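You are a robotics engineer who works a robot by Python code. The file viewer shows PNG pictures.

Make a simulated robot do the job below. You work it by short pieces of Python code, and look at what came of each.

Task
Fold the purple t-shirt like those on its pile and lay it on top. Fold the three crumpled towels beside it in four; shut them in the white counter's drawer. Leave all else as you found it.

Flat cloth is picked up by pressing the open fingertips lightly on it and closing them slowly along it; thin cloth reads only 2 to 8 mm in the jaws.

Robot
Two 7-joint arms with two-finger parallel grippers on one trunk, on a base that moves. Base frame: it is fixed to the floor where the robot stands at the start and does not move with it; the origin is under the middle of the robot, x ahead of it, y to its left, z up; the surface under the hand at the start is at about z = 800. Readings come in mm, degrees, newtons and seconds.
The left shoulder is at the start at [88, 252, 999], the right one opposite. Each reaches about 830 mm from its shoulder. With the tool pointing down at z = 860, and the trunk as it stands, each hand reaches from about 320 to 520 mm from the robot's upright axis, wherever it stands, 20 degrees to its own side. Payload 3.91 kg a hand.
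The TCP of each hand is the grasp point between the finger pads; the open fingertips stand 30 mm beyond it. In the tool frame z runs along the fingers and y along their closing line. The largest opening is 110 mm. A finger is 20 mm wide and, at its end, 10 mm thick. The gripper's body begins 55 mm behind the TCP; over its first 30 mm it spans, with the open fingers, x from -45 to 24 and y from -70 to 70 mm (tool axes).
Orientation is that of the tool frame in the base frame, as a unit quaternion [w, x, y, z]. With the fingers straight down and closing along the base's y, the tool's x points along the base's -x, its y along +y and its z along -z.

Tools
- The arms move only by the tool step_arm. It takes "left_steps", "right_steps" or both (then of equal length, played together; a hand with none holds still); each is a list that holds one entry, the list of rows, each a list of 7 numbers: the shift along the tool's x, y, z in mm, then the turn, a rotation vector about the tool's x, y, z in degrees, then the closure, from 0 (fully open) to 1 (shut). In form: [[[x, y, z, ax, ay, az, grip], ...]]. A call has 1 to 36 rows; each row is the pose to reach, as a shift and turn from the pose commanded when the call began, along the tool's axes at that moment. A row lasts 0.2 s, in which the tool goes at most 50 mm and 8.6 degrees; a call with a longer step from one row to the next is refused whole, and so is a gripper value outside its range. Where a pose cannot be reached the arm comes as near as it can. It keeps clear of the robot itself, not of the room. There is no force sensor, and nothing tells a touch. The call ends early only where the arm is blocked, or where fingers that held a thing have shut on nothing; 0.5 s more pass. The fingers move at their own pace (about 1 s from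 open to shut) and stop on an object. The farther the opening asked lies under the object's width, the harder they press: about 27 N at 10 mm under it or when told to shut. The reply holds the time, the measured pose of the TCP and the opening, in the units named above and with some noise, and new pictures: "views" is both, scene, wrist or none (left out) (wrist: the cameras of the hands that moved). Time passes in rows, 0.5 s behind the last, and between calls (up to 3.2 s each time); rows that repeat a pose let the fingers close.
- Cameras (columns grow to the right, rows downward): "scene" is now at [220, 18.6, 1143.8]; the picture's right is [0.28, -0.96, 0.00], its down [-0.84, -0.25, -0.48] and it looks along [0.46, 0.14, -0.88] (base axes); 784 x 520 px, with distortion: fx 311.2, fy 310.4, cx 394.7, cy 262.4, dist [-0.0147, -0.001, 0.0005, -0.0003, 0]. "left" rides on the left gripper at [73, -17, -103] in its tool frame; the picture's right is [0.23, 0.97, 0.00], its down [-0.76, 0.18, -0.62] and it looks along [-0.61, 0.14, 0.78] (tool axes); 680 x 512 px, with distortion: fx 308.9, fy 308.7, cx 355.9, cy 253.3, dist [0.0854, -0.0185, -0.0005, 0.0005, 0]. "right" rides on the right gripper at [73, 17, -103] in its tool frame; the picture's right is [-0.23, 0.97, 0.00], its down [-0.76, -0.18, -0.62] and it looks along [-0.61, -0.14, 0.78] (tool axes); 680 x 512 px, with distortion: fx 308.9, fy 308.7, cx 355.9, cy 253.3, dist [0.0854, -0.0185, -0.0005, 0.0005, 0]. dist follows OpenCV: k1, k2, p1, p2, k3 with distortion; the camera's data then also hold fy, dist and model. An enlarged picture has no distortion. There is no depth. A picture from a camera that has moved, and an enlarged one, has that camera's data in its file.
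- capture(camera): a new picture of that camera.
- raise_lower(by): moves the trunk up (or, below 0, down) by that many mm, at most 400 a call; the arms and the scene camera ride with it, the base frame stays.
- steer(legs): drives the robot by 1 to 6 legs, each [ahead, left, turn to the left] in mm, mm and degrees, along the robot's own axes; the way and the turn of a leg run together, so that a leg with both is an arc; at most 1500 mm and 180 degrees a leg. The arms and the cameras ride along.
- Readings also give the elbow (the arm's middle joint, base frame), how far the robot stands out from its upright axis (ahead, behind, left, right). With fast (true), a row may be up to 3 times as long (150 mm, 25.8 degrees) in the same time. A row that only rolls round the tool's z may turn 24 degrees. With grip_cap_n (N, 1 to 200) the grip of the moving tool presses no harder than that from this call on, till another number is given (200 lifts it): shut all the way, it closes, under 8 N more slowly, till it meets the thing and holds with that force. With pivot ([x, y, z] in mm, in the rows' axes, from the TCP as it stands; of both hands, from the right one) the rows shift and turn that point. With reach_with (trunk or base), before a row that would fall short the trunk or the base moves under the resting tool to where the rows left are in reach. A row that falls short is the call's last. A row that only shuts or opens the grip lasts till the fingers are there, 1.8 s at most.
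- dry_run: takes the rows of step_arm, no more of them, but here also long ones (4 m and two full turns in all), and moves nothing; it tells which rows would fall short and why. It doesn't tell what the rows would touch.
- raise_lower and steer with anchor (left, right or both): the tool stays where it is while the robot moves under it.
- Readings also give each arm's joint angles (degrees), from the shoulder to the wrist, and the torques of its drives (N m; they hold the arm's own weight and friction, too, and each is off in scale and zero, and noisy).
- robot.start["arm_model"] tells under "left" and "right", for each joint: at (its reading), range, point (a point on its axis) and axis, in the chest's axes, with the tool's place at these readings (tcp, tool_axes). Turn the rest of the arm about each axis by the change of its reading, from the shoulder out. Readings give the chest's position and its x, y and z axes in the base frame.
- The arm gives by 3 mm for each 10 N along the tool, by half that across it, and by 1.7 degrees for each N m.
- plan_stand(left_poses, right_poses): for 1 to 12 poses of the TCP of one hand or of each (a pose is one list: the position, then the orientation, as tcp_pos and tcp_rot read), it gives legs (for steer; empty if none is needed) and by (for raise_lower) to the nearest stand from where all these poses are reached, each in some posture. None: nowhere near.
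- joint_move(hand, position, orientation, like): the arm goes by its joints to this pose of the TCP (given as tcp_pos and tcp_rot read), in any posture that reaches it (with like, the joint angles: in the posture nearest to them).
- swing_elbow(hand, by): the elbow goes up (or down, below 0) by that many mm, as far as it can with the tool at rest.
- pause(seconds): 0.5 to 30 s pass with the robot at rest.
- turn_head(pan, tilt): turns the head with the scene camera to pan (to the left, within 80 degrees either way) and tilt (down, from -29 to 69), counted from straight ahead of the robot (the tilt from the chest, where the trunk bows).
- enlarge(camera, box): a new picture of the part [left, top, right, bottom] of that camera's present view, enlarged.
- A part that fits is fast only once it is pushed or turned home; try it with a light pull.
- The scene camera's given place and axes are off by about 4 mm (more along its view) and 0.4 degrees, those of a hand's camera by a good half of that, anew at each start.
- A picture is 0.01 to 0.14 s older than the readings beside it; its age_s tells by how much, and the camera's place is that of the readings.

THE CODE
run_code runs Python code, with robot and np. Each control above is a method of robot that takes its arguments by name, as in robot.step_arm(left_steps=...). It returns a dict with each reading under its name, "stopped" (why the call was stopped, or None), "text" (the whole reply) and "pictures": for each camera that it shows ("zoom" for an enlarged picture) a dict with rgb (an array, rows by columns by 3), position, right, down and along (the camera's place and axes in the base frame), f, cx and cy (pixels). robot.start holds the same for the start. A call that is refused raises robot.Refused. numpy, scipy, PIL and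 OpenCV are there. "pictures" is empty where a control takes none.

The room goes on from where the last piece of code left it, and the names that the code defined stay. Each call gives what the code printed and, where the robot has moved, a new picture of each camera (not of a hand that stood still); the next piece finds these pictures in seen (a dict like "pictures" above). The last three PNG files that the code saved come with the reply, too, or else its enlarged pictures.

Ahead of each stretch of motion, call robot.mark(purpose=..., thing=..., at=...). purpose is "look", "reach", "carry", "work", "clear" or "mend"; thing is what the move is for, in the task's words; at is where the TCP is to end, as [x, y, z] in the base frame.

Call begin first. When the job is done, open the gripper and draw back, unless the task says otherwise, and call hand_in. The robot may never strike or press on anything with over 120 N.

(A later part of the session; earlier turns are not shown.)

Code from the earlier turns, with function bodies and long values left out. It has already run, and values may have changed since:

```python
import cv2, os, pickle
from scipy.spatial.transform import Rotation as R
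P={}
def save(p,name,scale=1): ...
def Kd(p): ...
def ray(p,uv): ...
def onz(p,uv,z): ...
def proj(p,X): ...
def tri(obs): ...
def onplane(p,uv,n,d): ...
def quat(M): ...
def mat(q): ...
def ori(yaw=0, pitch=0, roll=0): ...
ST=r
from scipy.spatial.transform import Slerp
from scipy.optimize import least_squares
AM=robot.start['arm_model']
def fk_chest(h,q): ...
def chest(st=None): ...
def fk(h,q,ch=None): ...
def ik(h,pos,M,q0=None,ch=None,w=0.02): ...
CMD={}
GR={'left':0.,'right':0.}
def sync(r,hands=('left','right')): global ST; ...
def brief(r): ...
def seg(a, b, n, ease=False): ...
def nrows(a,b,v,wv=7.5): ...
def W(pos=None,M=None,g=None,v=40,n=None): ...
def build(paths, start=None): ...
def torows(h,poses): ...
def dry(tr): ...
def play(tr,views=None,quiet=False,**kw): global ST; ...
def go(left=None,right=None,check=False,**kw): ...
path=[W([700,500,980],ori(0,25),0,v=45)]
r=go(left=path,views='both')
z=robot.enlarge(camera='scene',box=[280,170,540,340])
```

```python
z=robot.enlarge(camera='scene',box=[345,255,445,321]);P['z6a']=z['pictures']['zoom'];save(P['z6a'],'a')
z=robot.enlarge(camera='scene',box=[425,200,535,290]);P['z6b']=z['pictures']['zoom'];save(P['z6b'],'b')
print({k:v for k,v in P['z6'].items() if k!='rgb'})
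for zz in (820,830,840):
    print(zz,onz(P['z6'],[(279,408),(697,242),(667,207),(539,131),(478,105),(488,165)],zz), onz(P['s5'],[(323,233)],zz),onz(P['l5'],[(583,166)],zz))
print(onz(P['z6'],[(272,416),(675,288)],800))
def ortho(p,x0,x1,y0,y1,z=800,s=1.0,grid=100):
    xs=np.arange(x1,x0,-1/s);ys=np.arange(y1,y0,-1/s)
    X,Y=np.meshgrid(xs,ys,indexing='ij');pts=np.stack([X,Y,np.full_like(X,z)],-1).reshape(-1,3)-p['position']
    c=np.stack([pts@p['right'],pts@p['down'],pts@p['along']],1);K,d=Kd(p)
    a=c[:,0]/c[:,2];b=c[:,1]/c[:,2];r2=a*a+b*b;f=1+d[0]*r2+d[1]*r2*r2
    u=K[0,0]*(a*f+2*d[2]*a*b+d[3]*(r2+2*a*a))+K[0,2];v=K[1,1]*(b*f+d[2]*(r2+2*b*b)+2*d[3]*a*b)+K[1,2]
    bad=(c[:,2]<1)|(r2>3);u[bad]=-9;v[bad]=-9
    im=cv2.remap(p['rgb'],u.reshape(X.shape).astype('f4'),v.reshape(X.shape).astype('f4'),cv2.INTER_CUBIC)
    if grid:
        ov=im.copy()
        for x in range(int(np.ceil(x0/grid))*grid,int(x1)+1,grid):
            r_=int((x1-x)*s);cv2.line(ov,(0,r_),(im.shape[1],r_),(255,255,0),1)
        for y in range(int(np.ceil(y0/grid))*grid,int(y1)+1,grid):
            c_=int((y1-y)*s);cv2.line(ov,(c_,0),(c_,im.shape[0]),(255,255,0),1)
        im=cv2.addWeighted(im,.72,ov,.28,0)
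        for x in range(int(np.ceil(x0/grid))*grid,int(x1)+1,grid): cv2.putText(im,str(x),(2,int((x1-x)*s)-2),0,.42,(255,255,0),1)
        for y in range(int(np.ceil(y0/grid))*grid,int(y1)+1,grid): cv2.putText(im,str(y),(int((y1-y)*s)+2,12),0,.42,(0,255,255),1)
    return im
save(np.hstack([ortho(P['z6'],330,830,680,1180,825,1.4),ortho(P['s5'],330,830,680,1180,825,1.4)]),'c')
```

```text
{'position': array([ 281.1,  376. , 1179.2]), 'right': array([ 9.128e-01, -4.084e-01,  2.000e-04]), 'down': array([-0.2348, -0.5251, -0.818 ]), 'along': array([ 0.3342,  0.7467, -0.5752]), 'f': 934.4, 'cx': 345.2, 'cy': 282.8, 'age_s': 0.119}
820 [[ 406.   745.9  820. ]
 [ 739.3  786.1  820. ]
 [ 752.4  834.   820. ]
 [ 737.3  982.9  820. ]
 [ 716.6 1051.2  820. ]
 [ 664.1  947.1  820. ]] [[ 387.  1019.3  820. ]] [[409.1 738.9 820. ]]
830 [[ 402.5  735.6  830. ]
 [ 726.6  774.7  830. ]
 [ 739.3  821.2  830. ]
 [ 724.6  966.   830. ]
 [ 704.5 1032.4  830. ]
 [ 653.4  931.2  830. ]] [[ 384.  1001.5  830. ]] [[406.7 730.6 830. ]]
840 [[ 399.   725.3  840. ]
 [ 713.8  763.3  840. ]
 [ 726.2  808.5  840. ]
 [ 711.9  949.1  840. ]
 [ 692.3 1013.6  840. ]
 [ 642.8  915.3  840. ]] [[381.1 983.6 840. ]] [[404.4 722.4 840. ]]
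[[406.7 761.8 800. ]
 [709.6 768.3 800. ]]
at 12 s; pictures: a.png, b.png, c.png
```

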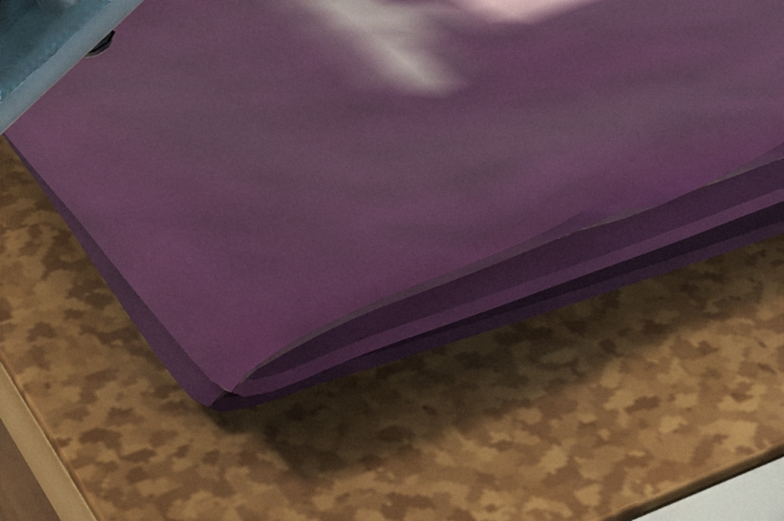

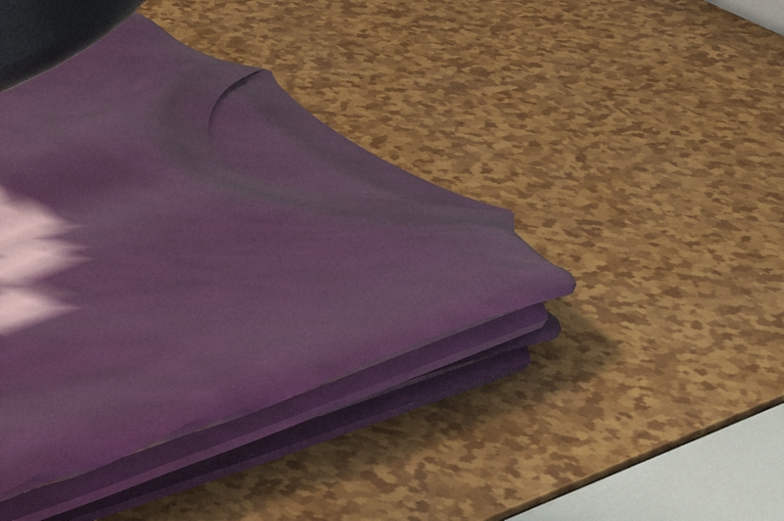

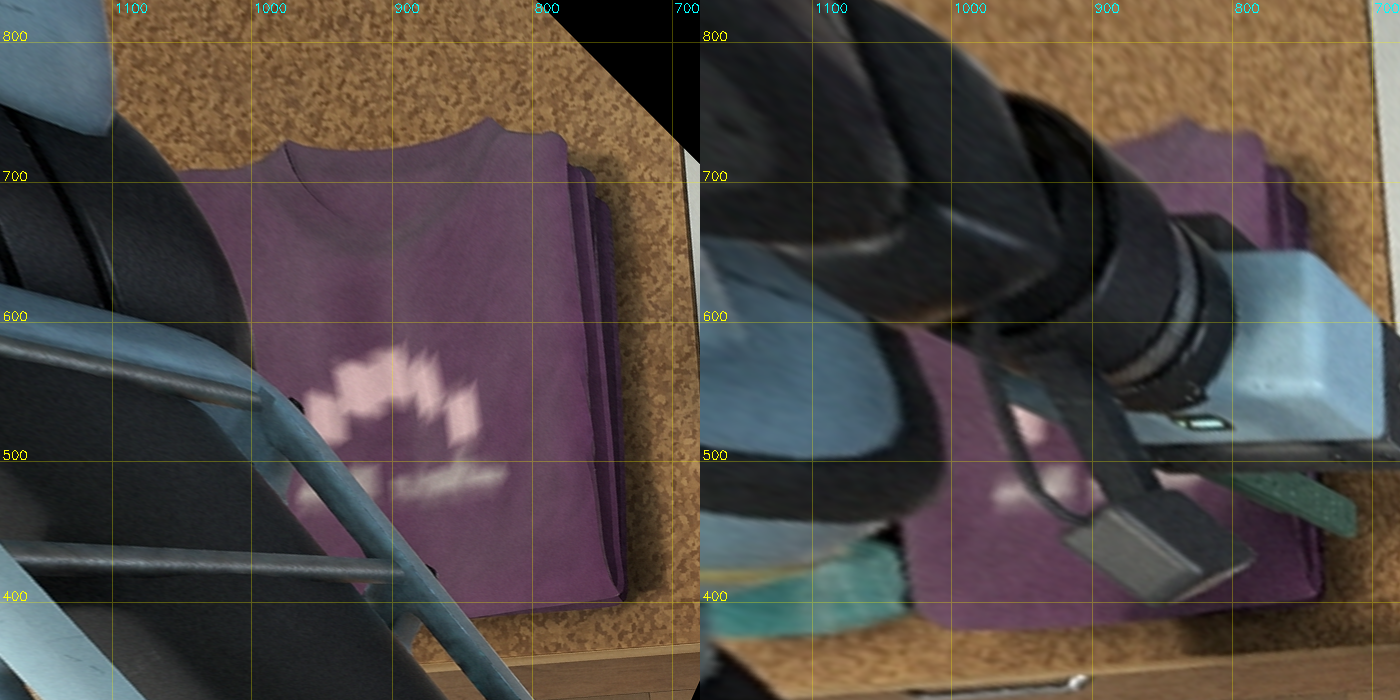

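```python
robot.mark(purpose='look',thing='purple t-shirt',at=[700,500,980])
r=robot.turn_head(pan=0,tilt=52);ST=r;P['s7']=r['pictures']['scene']
save(np.hstack([ortho(P['s0'],200,1120,-150,750,803,0.9),ortho(P['s7'],200,1120,-150,750,803,0.9)]),'a')
save(np.hstack([ortho(P['s6'],200,1120,-150,750,803,0.9),ortho(P['l6'],200,1120,-150,750,803,0.9)]),'b')
```

```text
at 13 s; pictures: scene, a.png, b.png
```

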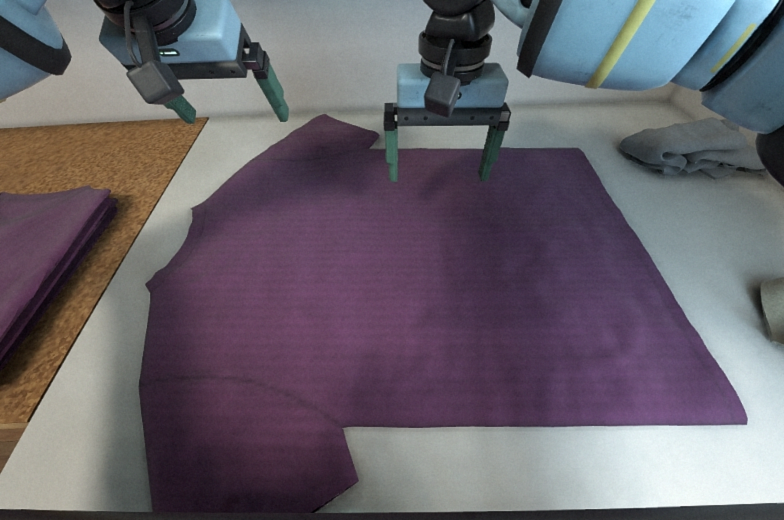

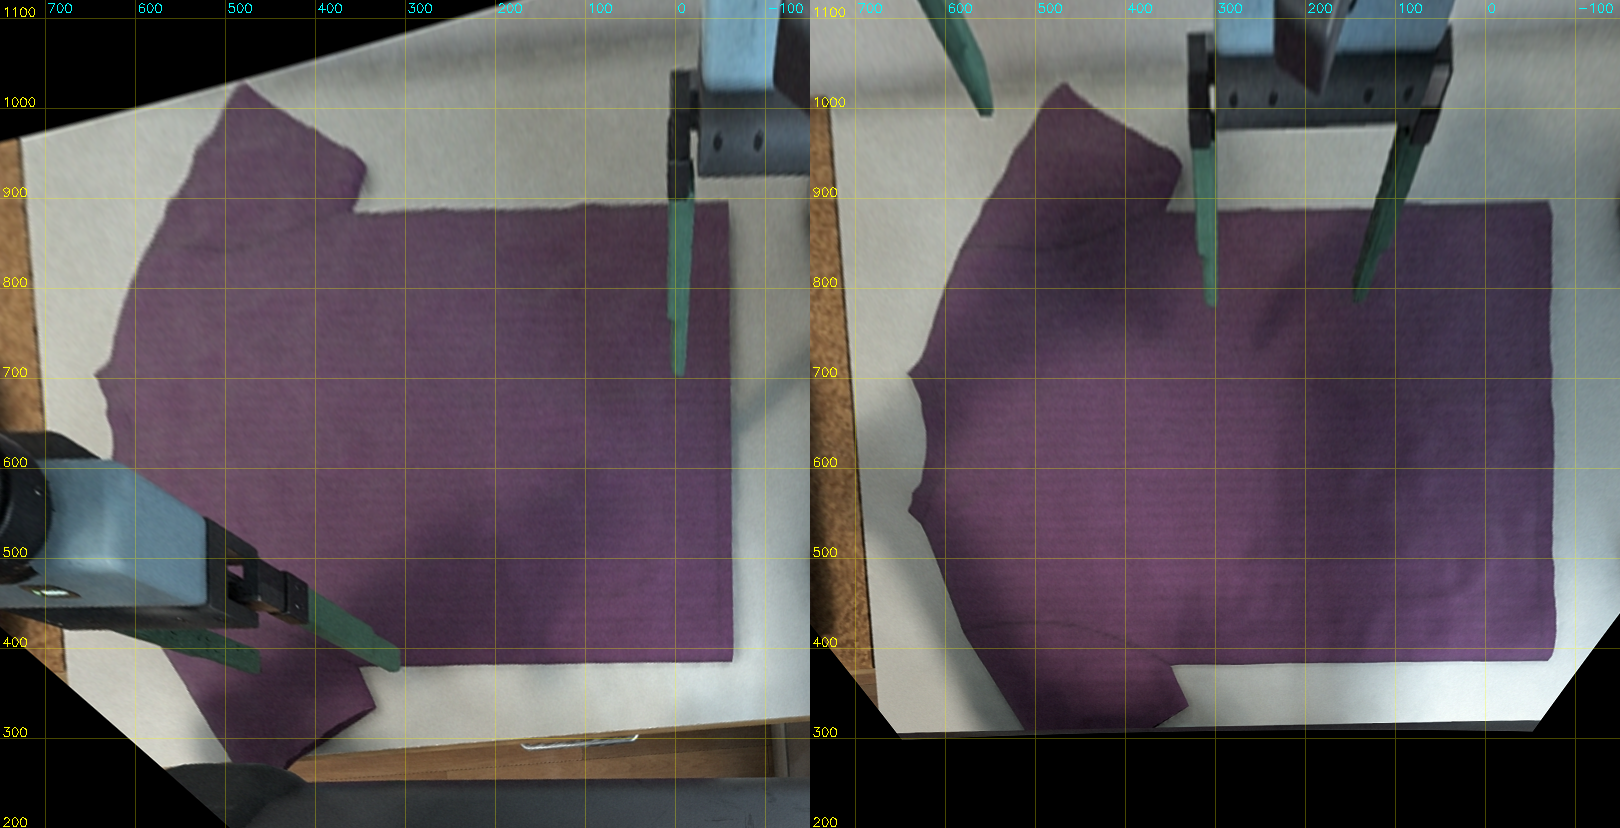

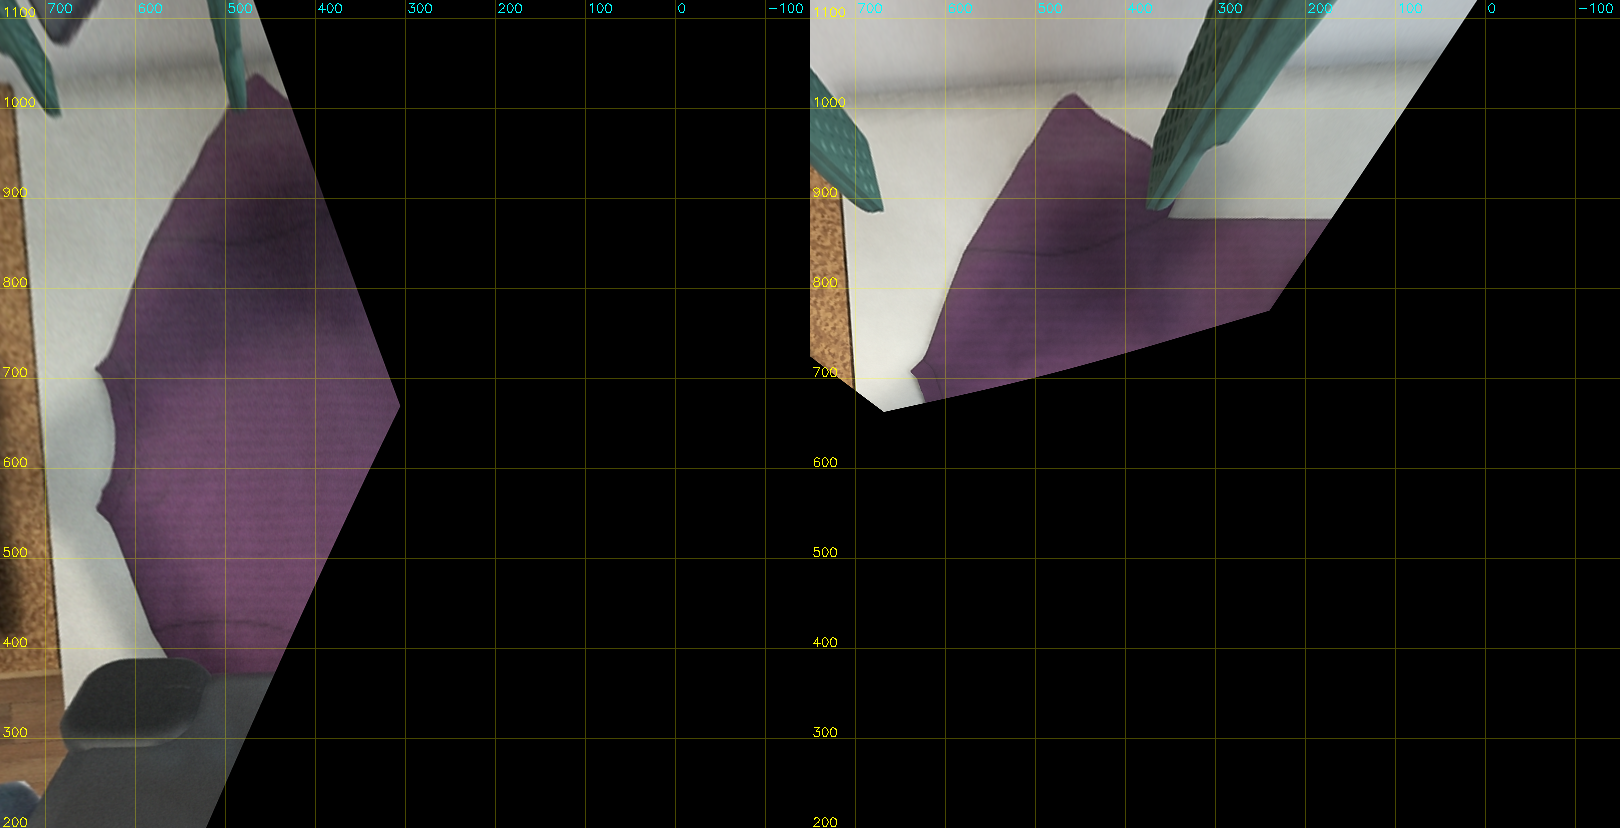

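```python
print(tri([(P['s0'],(191,224)),(P['s7'],(344,428)),(P['l0'],(406,200))]))
print(tri([(P['s0'],(186,256)),(P['s7'],(358,481)),(P['l0'],(400,136))]))
print(tri([(P['s0'],(503,300)),(P['s7'],(747,423))]))
print(tri([(P['s0'],(530,66)),(P['s7'],(581,149))]))
print(tri([(P['s0'],(161,63)),(P['s7'],(192,209)),(P['l6'],(570,64))]))
print(tri([(P['s5'],(371,343)),(P['s7'],(27,423)),(P['l5'],(511,91))]))
print('shelf',onz(P['s2'],[(400,12),(705,18),(100,8)],1362),onz(P['s1'],[(232,65),(380,17)],1362))
def chest_at(x,y,hd,base=None):
    # chest frame if the base stood at x,y,hd (same trunk)
    st=base or ST;bx,by,bh=st['robot x, y, heading'];c,C=chest(st)
    Rz=R.from_euler('z',hd-bh,degrees=True).as_matrix()
    return Rz@(c-[bx,by,0])+[x,y,0],Rz@C
def tipoff(M):
    # vector TCP -> lowest fingertip edge centre
    z=M[:,2];x=M[:,0];s=-np.sign(x[2]) if abs(x[2])>0.02 else 0
    return 30*z+s*10*x
def tcp_for(tip,M): return np.array(tip,float)-tipoff(M)
for bx in (86,130,160):
  for by in (240,290):
    ch=chest_at(bx,by,0.8)
    for pt in (25,35,45):
        M=ori(0,pt)
        a=ik('left',tcp_for([985,455,800],M),M,ch=ch);b=ik('right',tcp_for([875,-30,800],M),M,ch=ch)
        print(bx,by,pt,'L',a[0].round(),round(a[1]),round(a[2]),'R',b[0].round(),round(b[1]),round(b[2]))
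for x in (820,850,870,890,910):
    print(x,robot.plan_stand(left_poses=[[x,545,830]+quat(ori(0,35))],right_poses=[[x,40,830]+quat(ori(0,35))])['text'])
```

```text
(array([378.3, 346.2, 808.6]), [1.6, 1.2, 1.3])
(array([335.9, 328.7, 803.2]), [1.9, 1.0, 2.3])
(array([385.4, -63.8, 808.8]), [0.9, 0.9])
(array([861.1, -54.5, 820.7]), [0.9, 0.9])
(array([705.5, 641.3, 802.2]), [3.0, 1.5, 2.8])
(array([379.7, 683. , 800.5]), [1.6, 2.5, 3.0])
shelf [[ 704.7   -6.  1362. ]
 [ 708.4 -385.3 1362. ]
 [ 681.7  341.9 1362. ]] [[ 584.6 1357.  1362. ]
 [ 638.2  612.  1362. ]]
86 240 25 L [123.   1. -69.  11.  64. -54.  10.] 54 12 R [128.  25. -94.  46.  84. -66.  24.] 0 0
86 240 35 L [122.   1. -77.  11.  69. -48.  12.] 36 7 R [127.  33. -96.  63.  73. -57.  37.] 0 0
86 240 45 L [121.   1. -79.  11.  68. -40.  14.] 17 3 R [125.  38. -96.  74.  59. -50.  50.] 0 0
86 290 25 L [123.  -3. -73.  11.  66. -54.  14.] 57 12 R [127.  29. -93.  44.  85. -65.  18.] 0 0
86 290 35 L [122.  -3. -76.  11.  66. -48.  16.] 39 8 R [127.  37. -95.  61.  76. -56.  30.] 0 0
86 290 45 L [121.  -3. -81.  11.  65. -40.  20.] 21 4 R [125.  43. -95.  72.  62. -47.  43.] 0 0
130 240 25 L [124.   1. -74.  11.  69. -61.  10.] 26 6 R [129.  35. -94.  67.  79. -68.  35.] 0 0
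130 240 35 L [123.   1. -77.  11.  70. -54.  11.] 6 1 R [128.  41. -95.  78.  68. -60.  46.] 0 0
130 240 45 L [120.  14. -82.  40.  59. -50.  33.] 0 0 R [125.  45. -94.  87.  53. -55.  57.] 0 0
130 290 25 L [124.  -3. -76.  11.  69. -60.  15.] 29 7 R [128.  39. -94.  65.  81. -67.  29.] 0 0
130 290 35 L [123.  -4. -79.  11.  69. -54.  17.] 9 2 R [127.  45. -94.  77.  70. -58.  39.] 0 0
130 290 45 L [121.   8. -83.  35.  58. -50.  36.] 0 0 R [124.  50. -94.  86.  56. -51.  50.] 0 0
160 240 25 L [125.   1. -76.  11.  72. -65.  10.] 8 2 R [129.  40. -94.  77.  77. -69.  41.] 0 0
160 240 35 L [121.  14. -80.  40.  65. -61.  28.] 0 0 R [127.  45. -95.  88.  65. -62.  51.] 0 0
160 240 45 L [119.  22. -82.  56.  53. -54.  42.] 0 0 R [124.  49. -94.  96.  50. -58.  60.] 0 0
160 290 25 L [125.  -4. -77.  11.  71. -65.  15.] 11 3 R [128.  45. -94.  76.  78. -68.  35.] 0 0
160 290 35 L [122.   8. -81.  36.  64. -61.  31.] 0 0 R [127.  50. -94.  86.  68. -60.  44.] 0 0
160 290 45 L [119.  16. -83.  54.  52. -56.  46.] 0 0 R [124.  54. -93.  94.  53. -54.  54.] 0 0
820 legs: [[75.0, 0.0, 0.0]]
by: 0.0
850 legs: [[75.0, 0.0, 0.0]]
by: 0.0
870 legs: [[75.0, 0.0, 0.0]]
by: 0.0
890 legs: [[150.0, 0.0, 0.0]]
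by: 100.0
910 legs: [[150.0, 0.0, 0.0]]
by: 100.0
at 13 s; pictures: scene
```

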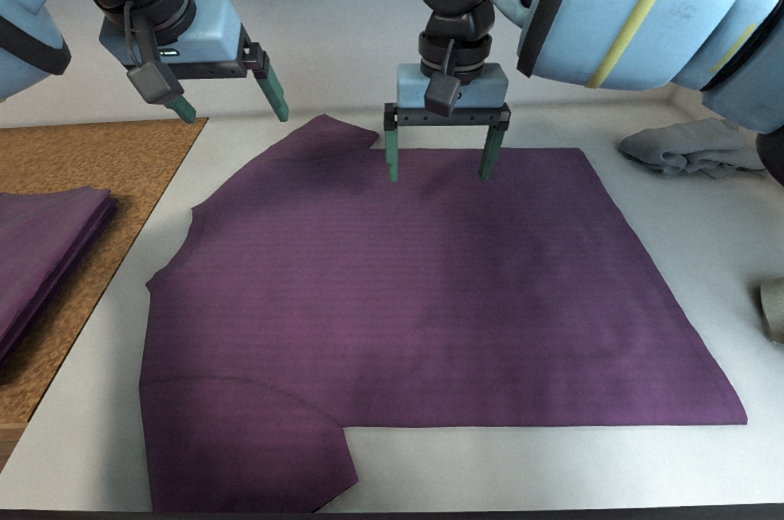

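```python
def steer(legs,**kw):
    r=robot.steer(legs=legs,**kw);sync(r);brief(r);return r
def G(w): return 1-w/110.
robot.mark(purpose='reach',thing='purple t-shirt, far side',at=[965,448,860])
r=steer([[72,-20,0]])
ML=ori(0,40);MR=ori(0,30)
L=[W(tcp_for([975,448,835],ML),ML,G(50),v=40)];Rr=[W(tcp_for([872,-28,835],MR),MR,G(50),v=40)]
d=go(left=L,right=Rr,check=True)
if 'every row' in d['text']:
    r=go(left=L,right=Rr,views='both')
    P['l8']=r['pictures']['left'];P['r8']=r['pictures']['right'];P['s8']=r['pictures']['scene']
    save(np.hstack([ortho(P['l8'],800,1080,280,620,805,2.2,50),ortho(P['r8'],750,1030,-200,140,805,2.2,50)]),'a')
```

```text
t 14.9 stopped: None base [160.1, 278.6, 0.9] chest [231.6, 275.1, 1010.3]
  left [771.2, 481.0, 980.6] w 110.0 q [132.3, 37.6, -72.5, 95.7, 76.0, -96.9, 54.3] el [520.1, 711.9, 1039.9] tq [17.35, -0.21, 8.6, -0.9, -0.41, 0.27, 0.02]
  right [741.6, 221.7, 917.4] w 110.0 q [136.8, 15.6, -87.8, 76.1, 99.4, -97.8, 61.5] el [575.2, -33.2, 1062.0] tq [21.47, 2.38, 8.29, -2.07, -0.18, -0.54, -0.04]
8 rows; dry: every row is in reach
t 17.2 stopped: None base [160.4, 278.6, 0.9] chest [232.3, 275.2, 1009.8]
  left [964.0, 448.6, 863.8] w 49.7 q [122.4, 16.1, -79.1, 51.7, 57.6, -62.8, 38.5] el [570.9, 596.0, 984.1] tq [22.17, 0.42, 7.07, 1.36, -0.43, 0.61, 0.02]
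  right [866.3, -28.3, 864.8] w 50.3 q [129.6, 45.7, -90.5, 82.0, 73.6, -68.9, 40.2] el [508.9, -190.0, 1015.1] tq [21.23, 1.01, 9.2, -1.46, -0.46, -0.28, -0.03]
at 17 s; pictures: scene, right, left, a.png
```

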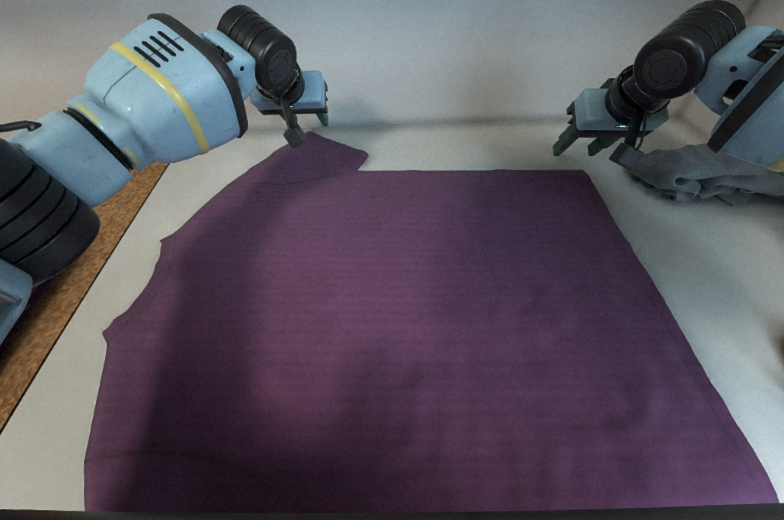

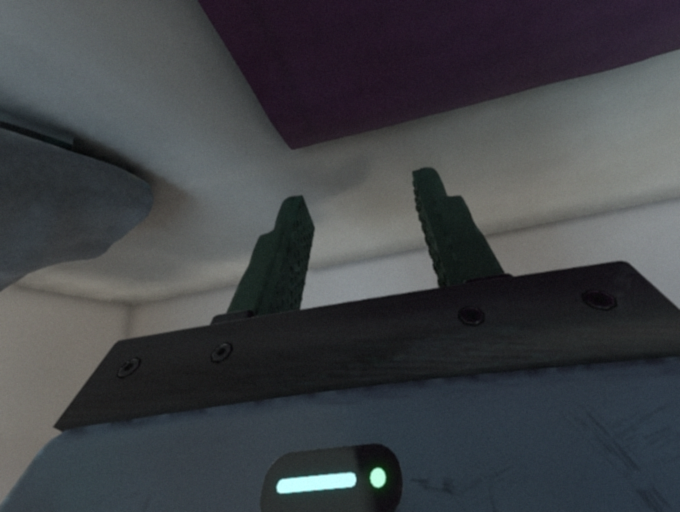

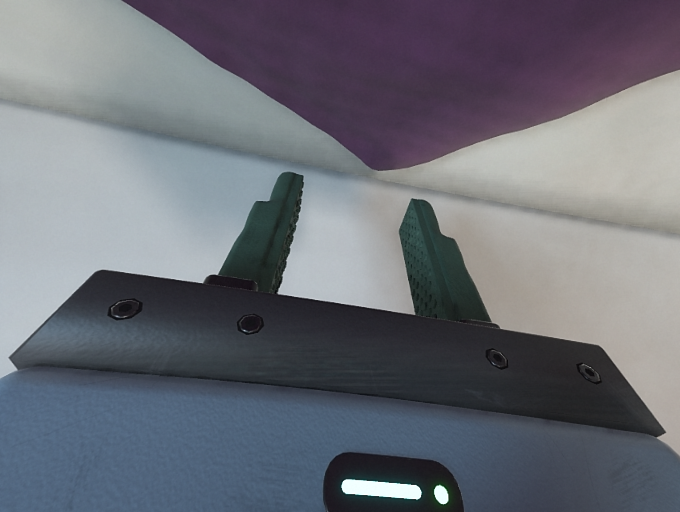

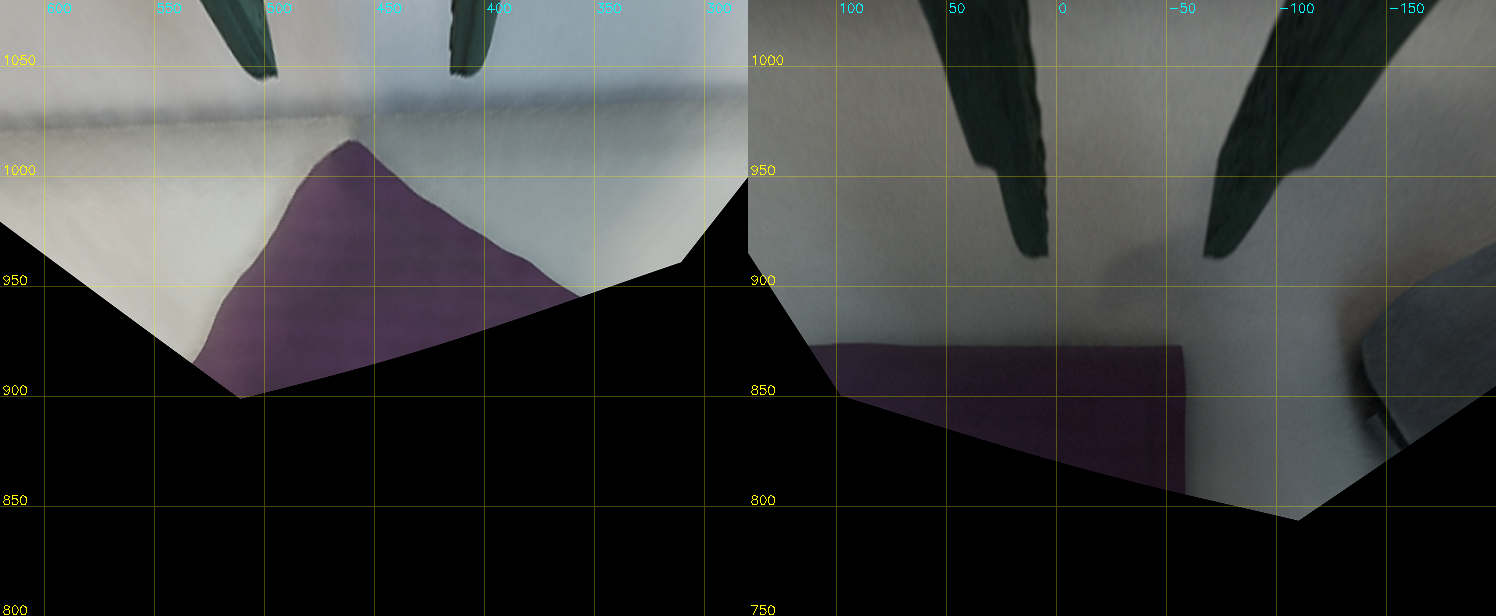

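```python
def tips(st,h):
    p=np.array(st[h+'_tcp_pos']);M=mat(st[h+'_tcp_rot']);w=st[h+'_width']
    out=[]
    for s in(-1,1):
        out.append([p+M@np.array([x,s*(w/2+y),30]) for x,y in((10,0),(10,10),(-10,10),(-10,0))])
    return np.array(out)
def crop_over(p,X,half=22,s=9):
    uv,_=proj(p,X);c=uv.mean(0).round().astype(int)
    im=cv2.copyMakeBorder(p['rgb'],half,half,half,half,cv2.BORDER_CONSTANT)[c[1]:c[1]+2*half,c[0]:c[0]+2*half]
    im=cv2.resize(im,None,fx=s,fy=s,interpolation=cv2.INTER_CUBIC)
    im=(255*(im/255.)**0.7).astype('u1')
    q=((uv-c+half+0.5)*s).astype(np.int32);cv2.polylines(im,[q],True,(255,255,0),1);return im
st7={'left_tcp_pos':[699.8,499.2,980.5],'left_tcp_rot':quat(ori(0,25)),'left_width':110,'right_tcp_pos':[669.6,240.0,917.3],'right_tcp_rot':[-0.003,-0.005,1.0,-0.002],'right_width':110}
rows=[]
for p,st in((P['s0'],robot.start),(P['s7'],st7),(P['s8'],ST)):
    rows.append(np.hstack([crop_over(p,X) for h in('left','right') for X in tips(st,h)]))
rows.append(np.hstack([crop_over(P[k],X,44,4.5) for k,h in(('l8','left'),('r8','right')) for X in tips(ST,h)]))
save(np.vstack(rows),'a')
print(onz(P['s8'],[(585,170),(311,132),(162,240),(103,332),(358,170)],805))
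print(tri([(P['s8'],(585,170)),(P['r8'],(291,149))]),tri([(P['l6'],(303,230)),(P['l8'],(378,171))]))
```

```text
[[ 889.4  -71.5  805. ]
 [1014.5  463.7  805. ]
 [ 703.5  635.2  805. ]
 [ 552.   636.8  805. ]
 [ 881.6  352.2  805. ]]
(array([850.7, -46.8, 829.1]), [2.9, 2.9]) (array([1021.6,  463.1,  801.5]), [1.1, 1.1])
at 17 s; pictures: a.png
```

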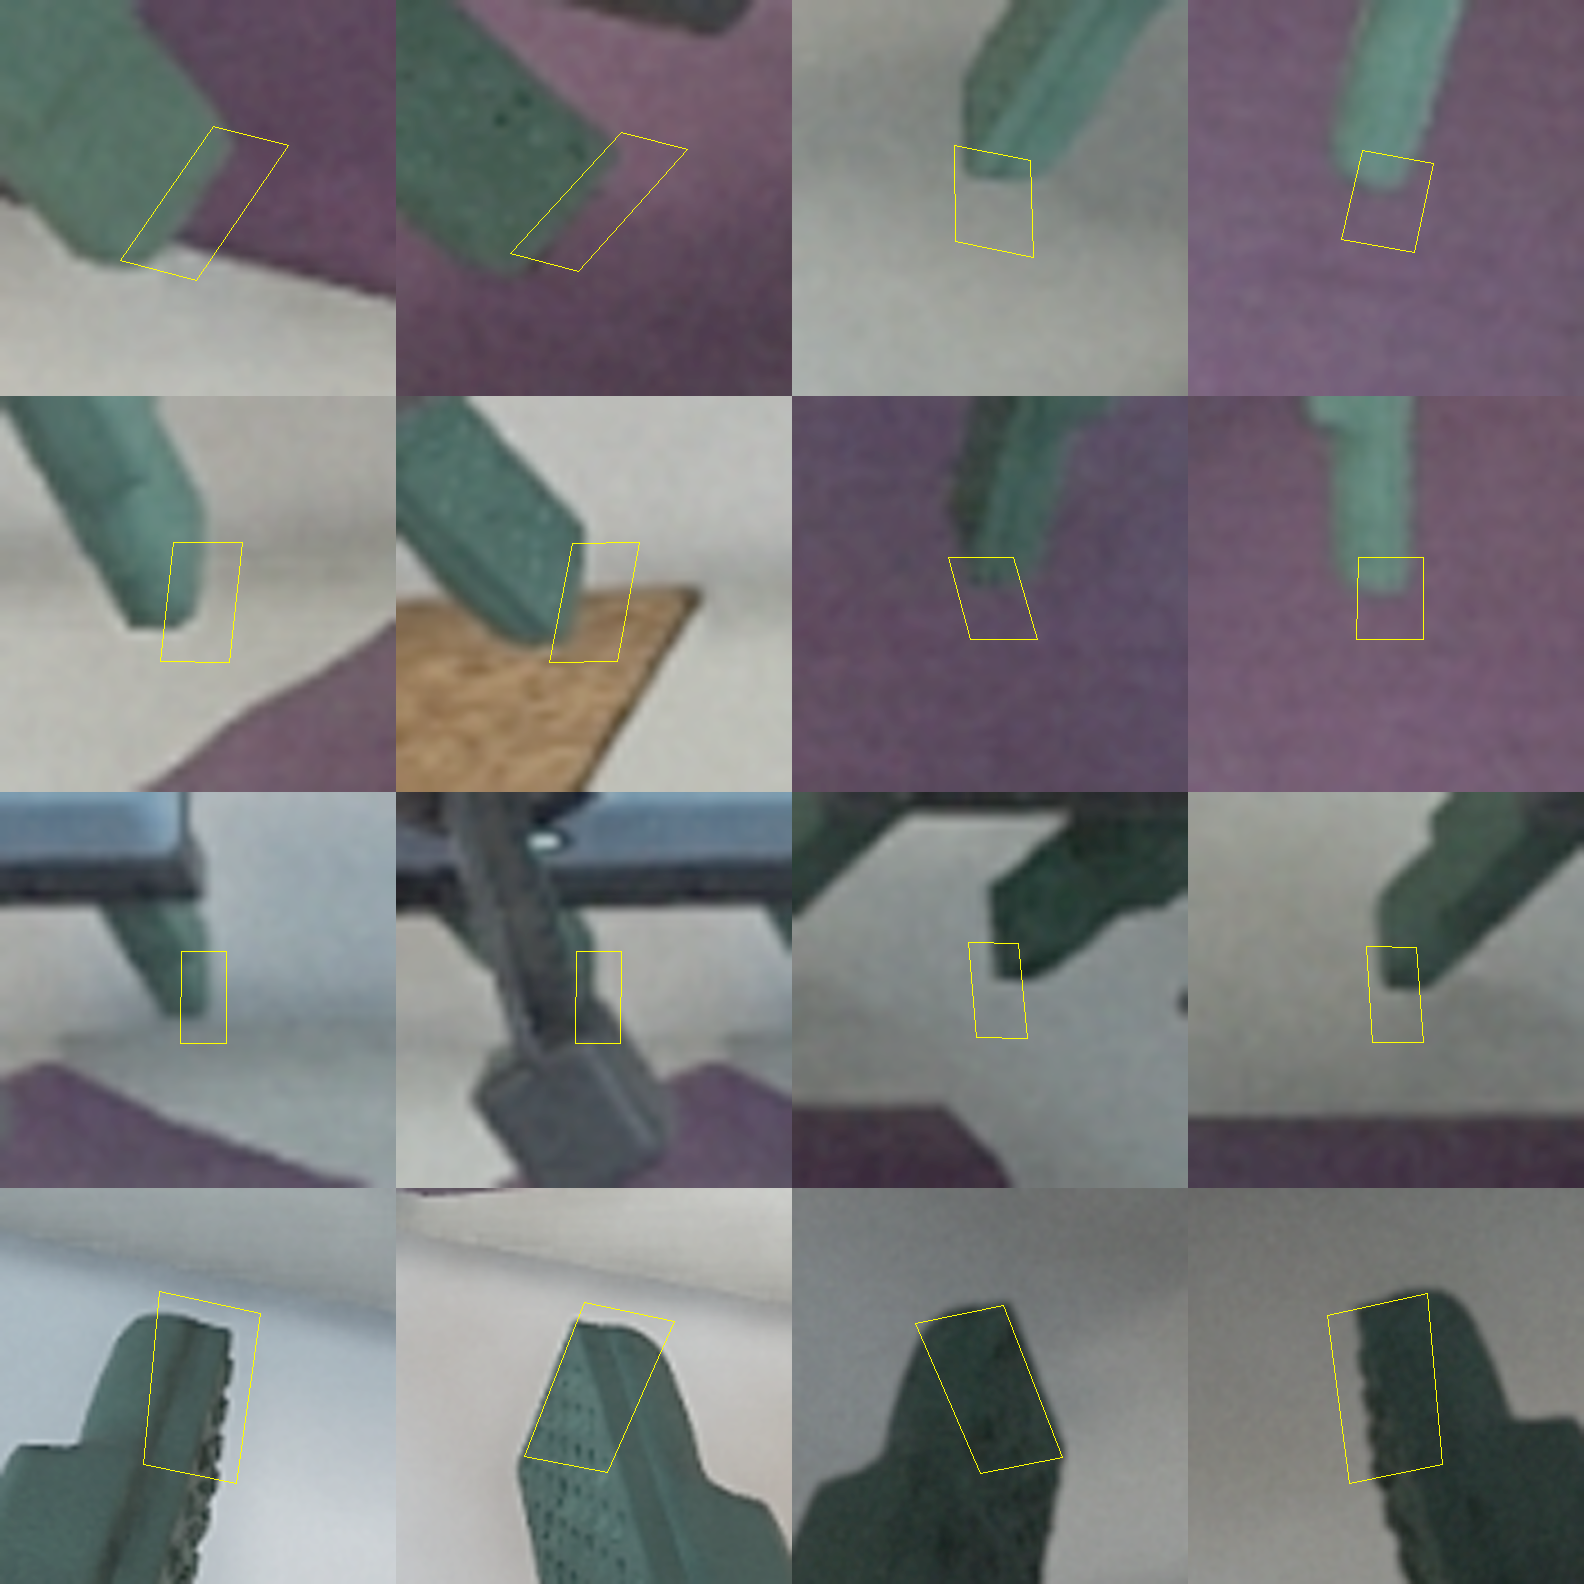

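```python
def jac(h,q):
    p,M,_=fk(h,q);J=np.zeros((3,7))
    for i in range(7):
        qq=np.array(q,float);qq[i]+=0.1;p2,M2,_=fk(h,qq);J[:,i]=((p2+30*M2[:,2])-(p+30*M[:,2]))/np.radians(0.1)/1000
    return J
def force(h,a,b):
    J=jac(h,b[h+'_joint angles']);dt=np.array(b[h+'_joint torques'])-np.array(a[h+'_joint torques'])
    return np.round(-np.linalg.lstsq(J.T,dt,rcond=None)[0],1)
def lag(h,r=None):
    r=r or ST;M=mat(r[h+'_tcp_rot']);return np.round(np.array(r[h+'_tcp_pos'])-CMD[h][0],1),np.degrees(R.from_matrix(M@CMD[h][1].T).as_rotvec()).round(1)
A=ST
r=go(left=[W(tcp_for([981,449,801],ML),ML,G(50),v=10)],right=[W(tcp_for([865,-22,801],MR),MR,G(50),v=10)],views='wrist')
for h in('left','right'):print(h,force(h,A,r),lag(h))
```

```text
t 18.4 stopped: None base [160.4, 278.5, 0.9] chest [232.0, 275.2, 1011.2]
  left [970.0, 449.0, 830.8] w 49.7 q [119.3, 14.6, -79.3, 48.2, 56.2, -59.1, 37.7] el [572.0, 587.0, 967.9] tq [22.61, 0.08, 6.62, 1.42, -0.45, 0.61, 0.03]
  right [858.8, -22.1, 831.6] w 50.3 q [127.1, 46.3, -92.7, 84.5, 71.0, -65.6, 43.6] el [507.0, -193.3, 1004.1] tq [20.51, 1.75, 9.14, -1.21, -0.4, -0.19, -0.05]
left [-0.   0.3 -0.3] (array([0.6, 0. , 0.4]), array([-0.2,  0. , -0.2]))
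right [1.4 0.6 0.3] (array([ 0.1, -0.1, -0.4]), array([0.2, 0.1, 0.1]))
at 18 s; pictures: scene, right, left
```

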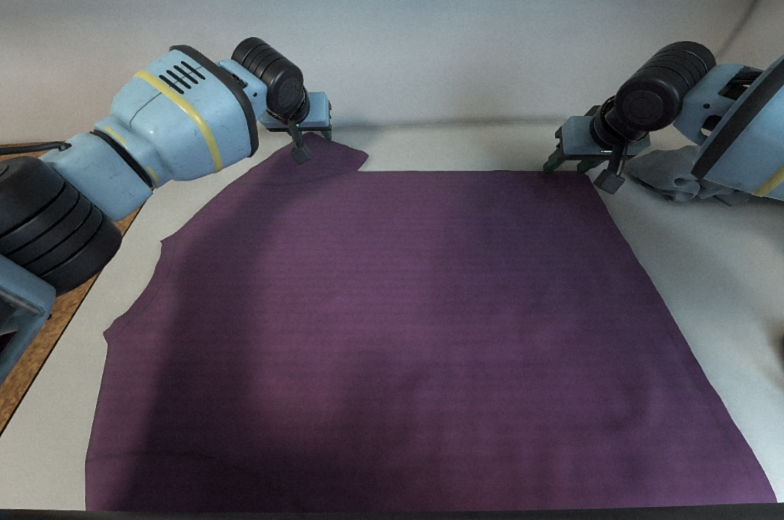

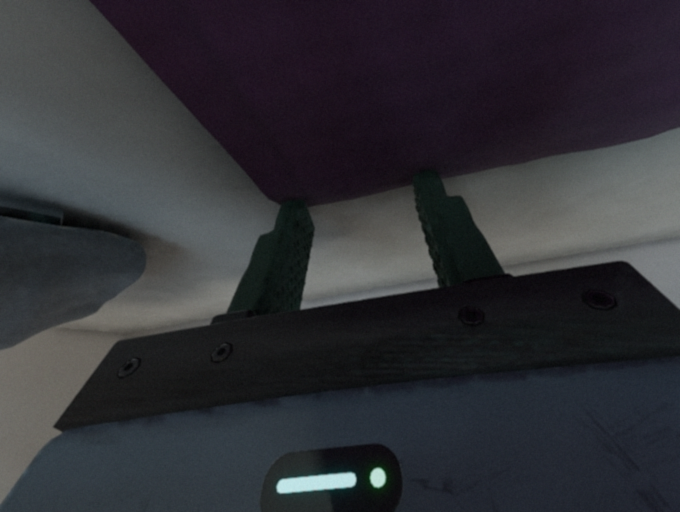

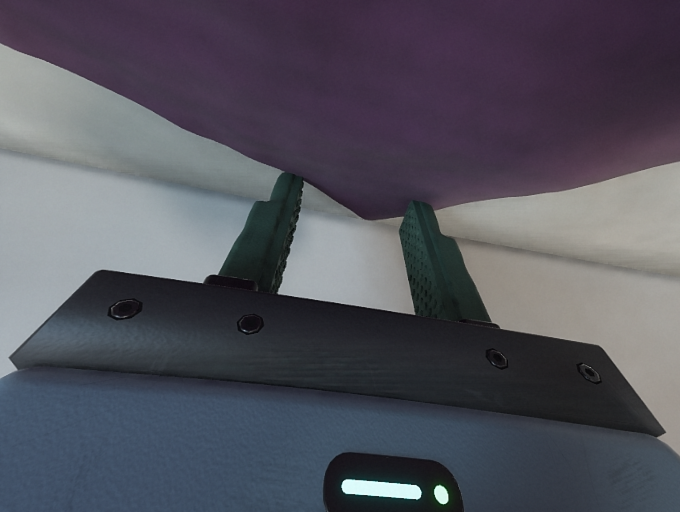

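```python
P['l9']=seen['left'];P['r9']=seen['right']
print(tri([(P['r8'],(291,149)),(P['r9'],(276,204))]),tri([(P['l8'],(378,171)),(P['l9'],(367,219))]))
r=go(left=[W(tcp_for([981,449,798],ML),ML,G(50),v=10)],right=[W(tcp_for([865,-22,798],MR),MR,G(50),v=10)],views='wrist')
for h in('left','right'):print(h,force(h,A,r),lag(h))
```

```text
(array([885. , -65.1, 791.1]), [3.6, 3.6]) (array([1012.2,  459.7,  807.6]), [1.4, 1.4])
t 19.6 stopped: None base [160.4, 278.5, 0.9] chest [231.5, 275.0, 1011.2]
  left [969.7, 449.1, 829.6] w 49.7 q [119.1, 14.6, -79.3, 48.3, 55.9, -58.9, 37.9] el [571.0, 586.9, 966.9] tq [19.74, 0.54, 5.51, 0.86, -0.03, 0.22, 0.08]
  right [859.0, -22.0, 830.6] w 50.3 q [126.9, 46.3, -92.6, 84.5, 70.8, -65.4, 43.7] el [507.0, -193.0, 1002.8] tq [18.02, 1.78, 7.71, -0.93, -0.26, -0.43, 0.01]
left [-0.2 -0.2  3.6] (array([0.3, 0.1, 2.2]), array([-0. , -0.1, -0.3]))
right [1.7 0.5 4. ] (array([0.3, 0. , 1.6]), array([ 0.2, -0.1,  0.2]))
at 20 s; pictures: scene
```

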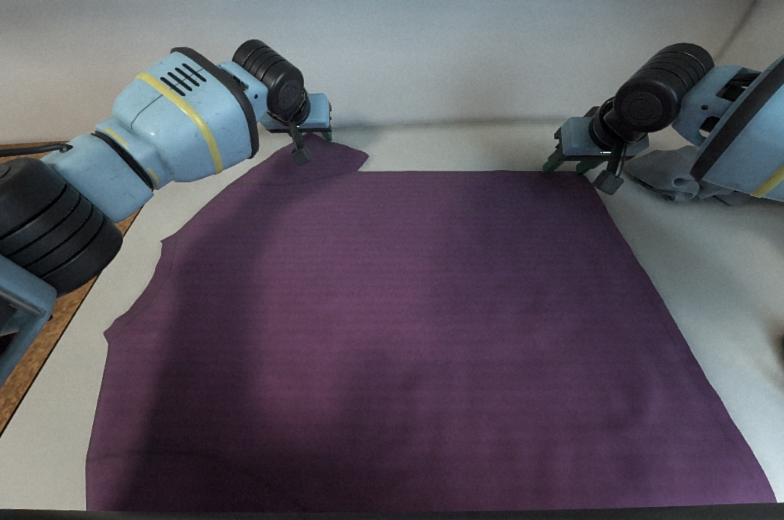

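```python
robot.mark(purpose='work',thing='purple t-shirt, fold far side in',at=[560,440,850])
r=go(left=[W(tcp_for([981,441,798],ML),ML,1.0,n=7),W(n=2)],right=[W(tcp_for([865,-4,798],MR),MR,1.0,n=7),W(n=2)])
XF=768.
def arc(x0,xf,y0,y1,ths,k=0.8,z0=800,z1=812):
    out=[]
    for t in ths:
        a=np.radians(t);rr=x0-xf
        out.append([xf+rr*np.cos(a),y0+(y1-y0)*t/180,z0+(z1-z0)*t/180+k*abs(rr)*np.sin(a)])
    return out
ths=[6,13,22]
La=arc(981,XF,441,441,ths,0.8);Ra=arc(865,XF,-4,-4,ths,0.95)
r=go(left=[W(tcp_for(p,ML),ML) for p in La],right=[W(tcp_for(p,MR),MR) for p in Ra],views='both')
```

```text
t 21.4 stopped: None base [160.4, 278.5, 0.9] chest [231.5, 275.0, 1011.1]
  left [969.4, 440.7, 829.4] w 4.1 q [119.2, 13.5, -79.3, 47.8, 55.4, -59.2, 38.5] el [573.1, 581.0, 967.0] tq [18.94, -1.08, 5.22, 0.97, 0.04, 0.12, 0.03]
  right [858.7, -4.5, 830.6] w 4.1 q [126.8, 44.5, -92.4, 84.9, 69.6, -66.3, 46.1] el [512.9, -185.1, 1002.7] tq [18.91, 0.59, 8.12, -1.19, -0.17, -0.25, -0.02]
t 22.5 stopped: None base [160.4, 278.5, 0.9] chest [232.0, 275.0, 1011.2]
  left [954.4, 440.1, 894.4] w 4.1 q [123.7, 16.4, -76.4, 54.8, 56.6, -67.4, 39.5] el [571.0, 598.0, 994.9] tq [23.07, 1.28, 7.69, 1.08, -0.56, 0.47, 0.02]
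  right [852.0, -3.6, 866.5] w 4.1 q [129.5, 45.3, -90.3, 86.7, 71.6, -70.6, 45.4] el [509.9, -187.9, 1016.1] tq [20.58, 1.15, 9.32, -2.03, -0.53, -0.12, -0.07]
at 22 s; pictures: scene, right, left
```

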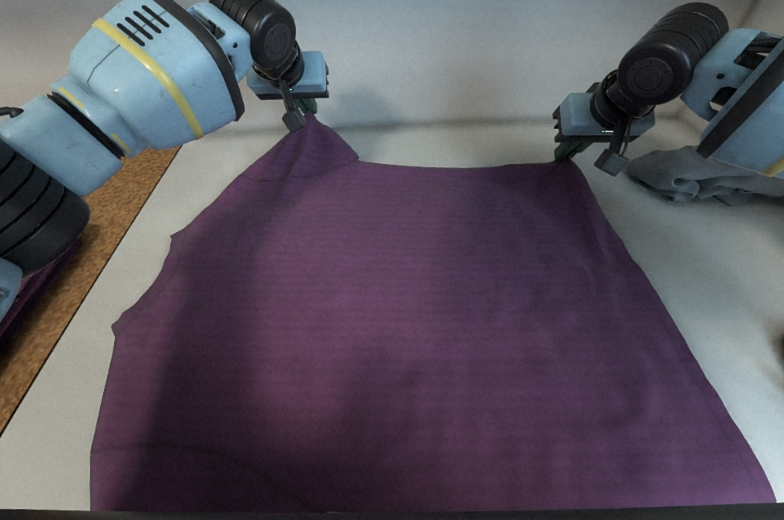

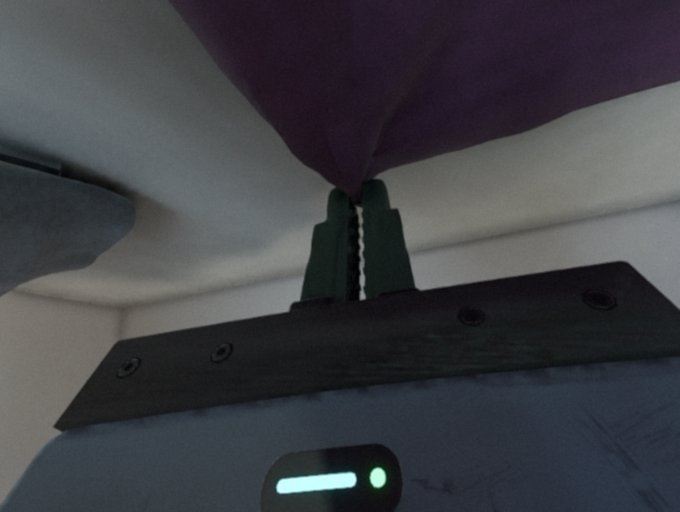

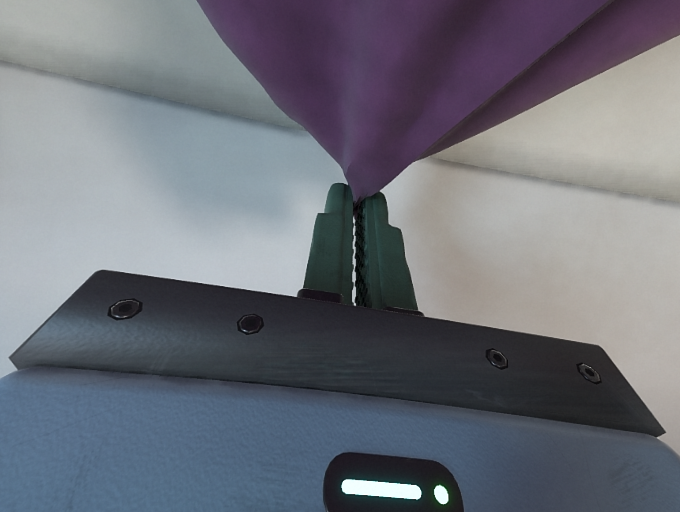

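```python
ths=[33,45,57,69,81,93,105,117,129,141,152,161]
La=arc(981,XF,441,441,ths,0.7);Ra=arc(865,XF,-4,-14,ths,0.9)
L=[W(tcp_for(p,ML),ML,v=45) for p in La];Rr=[W(tcp_for(p,ori(0,30+10*i/11)),ori(0,30+10*i/11)) for i,p in enumerate(Ra)]
d=go(left=L,right=Rr,check=True)
if 'every row' in d['text']:
    r=go(left=L,right=Rr,views='both')
    save(ortho(r['pictures']['scene'],300,1000,-150,750,806,1.2,50),'a')
```

```text
12 rows; dry: left hand would fall short: row 10, 11, 12 (row 10: joint 4 at its end (1 is at the shoulder); short by 3.0 mm and 0.0 degrees; the last pose is in reach with the trunk moved by 150.0 mm; with reach_with the robot looks for a place from which the rows are in reach)
at 23 s; pictures: scene
```

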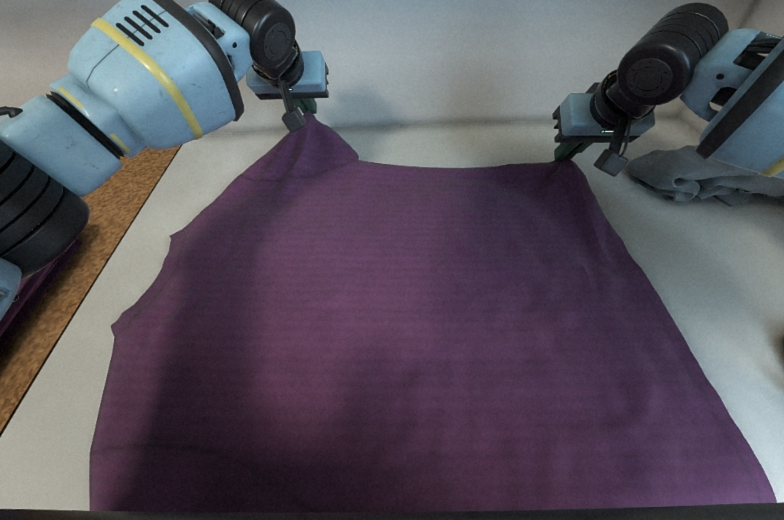

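```python
pl=np.linspace(38,15,12)
L=[W(tcp_for(p,ori(0,a)),ori(0,a),v=45) for p,a in zip(La,pl)];Rr=[W(tcp_for(p,MR),MR) for i,p in enumerate(Ra)]
d=go(left=L,right=Rr,check=True)
if 'every row' in d['text']:
    r=go(left=L,right=Rr,views='both')
    save(ortho(r['pictures']['scene'],300,1000,-150,750,806,1.2,50),'a')
```

```text
12 rows; dry: every row is in reach
t 26.3 stopped: None base [160.4, 278.5, 0.9] chest [232.4, 275.1, 1009.4]
  left [568.6, 441.6, 890.1] w 4.0 q [127.8, 44.6, -75.5, 135.9, 87.1, -99.9, 89.2] el [498.0, 744.1, 1014.0] tq [13.45, -0.06, 7.64, -1.99, -0.23, -0.02, -0.05]
  right [671.0, -12.8, 869.5] w 4.1 q [134.1, 67.9, -92.2, 129.5, 69.2, -78.7, 64.5] el [407.9, -271.1, 1019.1] tq [13.91, -0.25, 8.7, -1.88, -0.58, -0.46, 0.04]
at 26 s; pictures: scene, right, left, a.png
```

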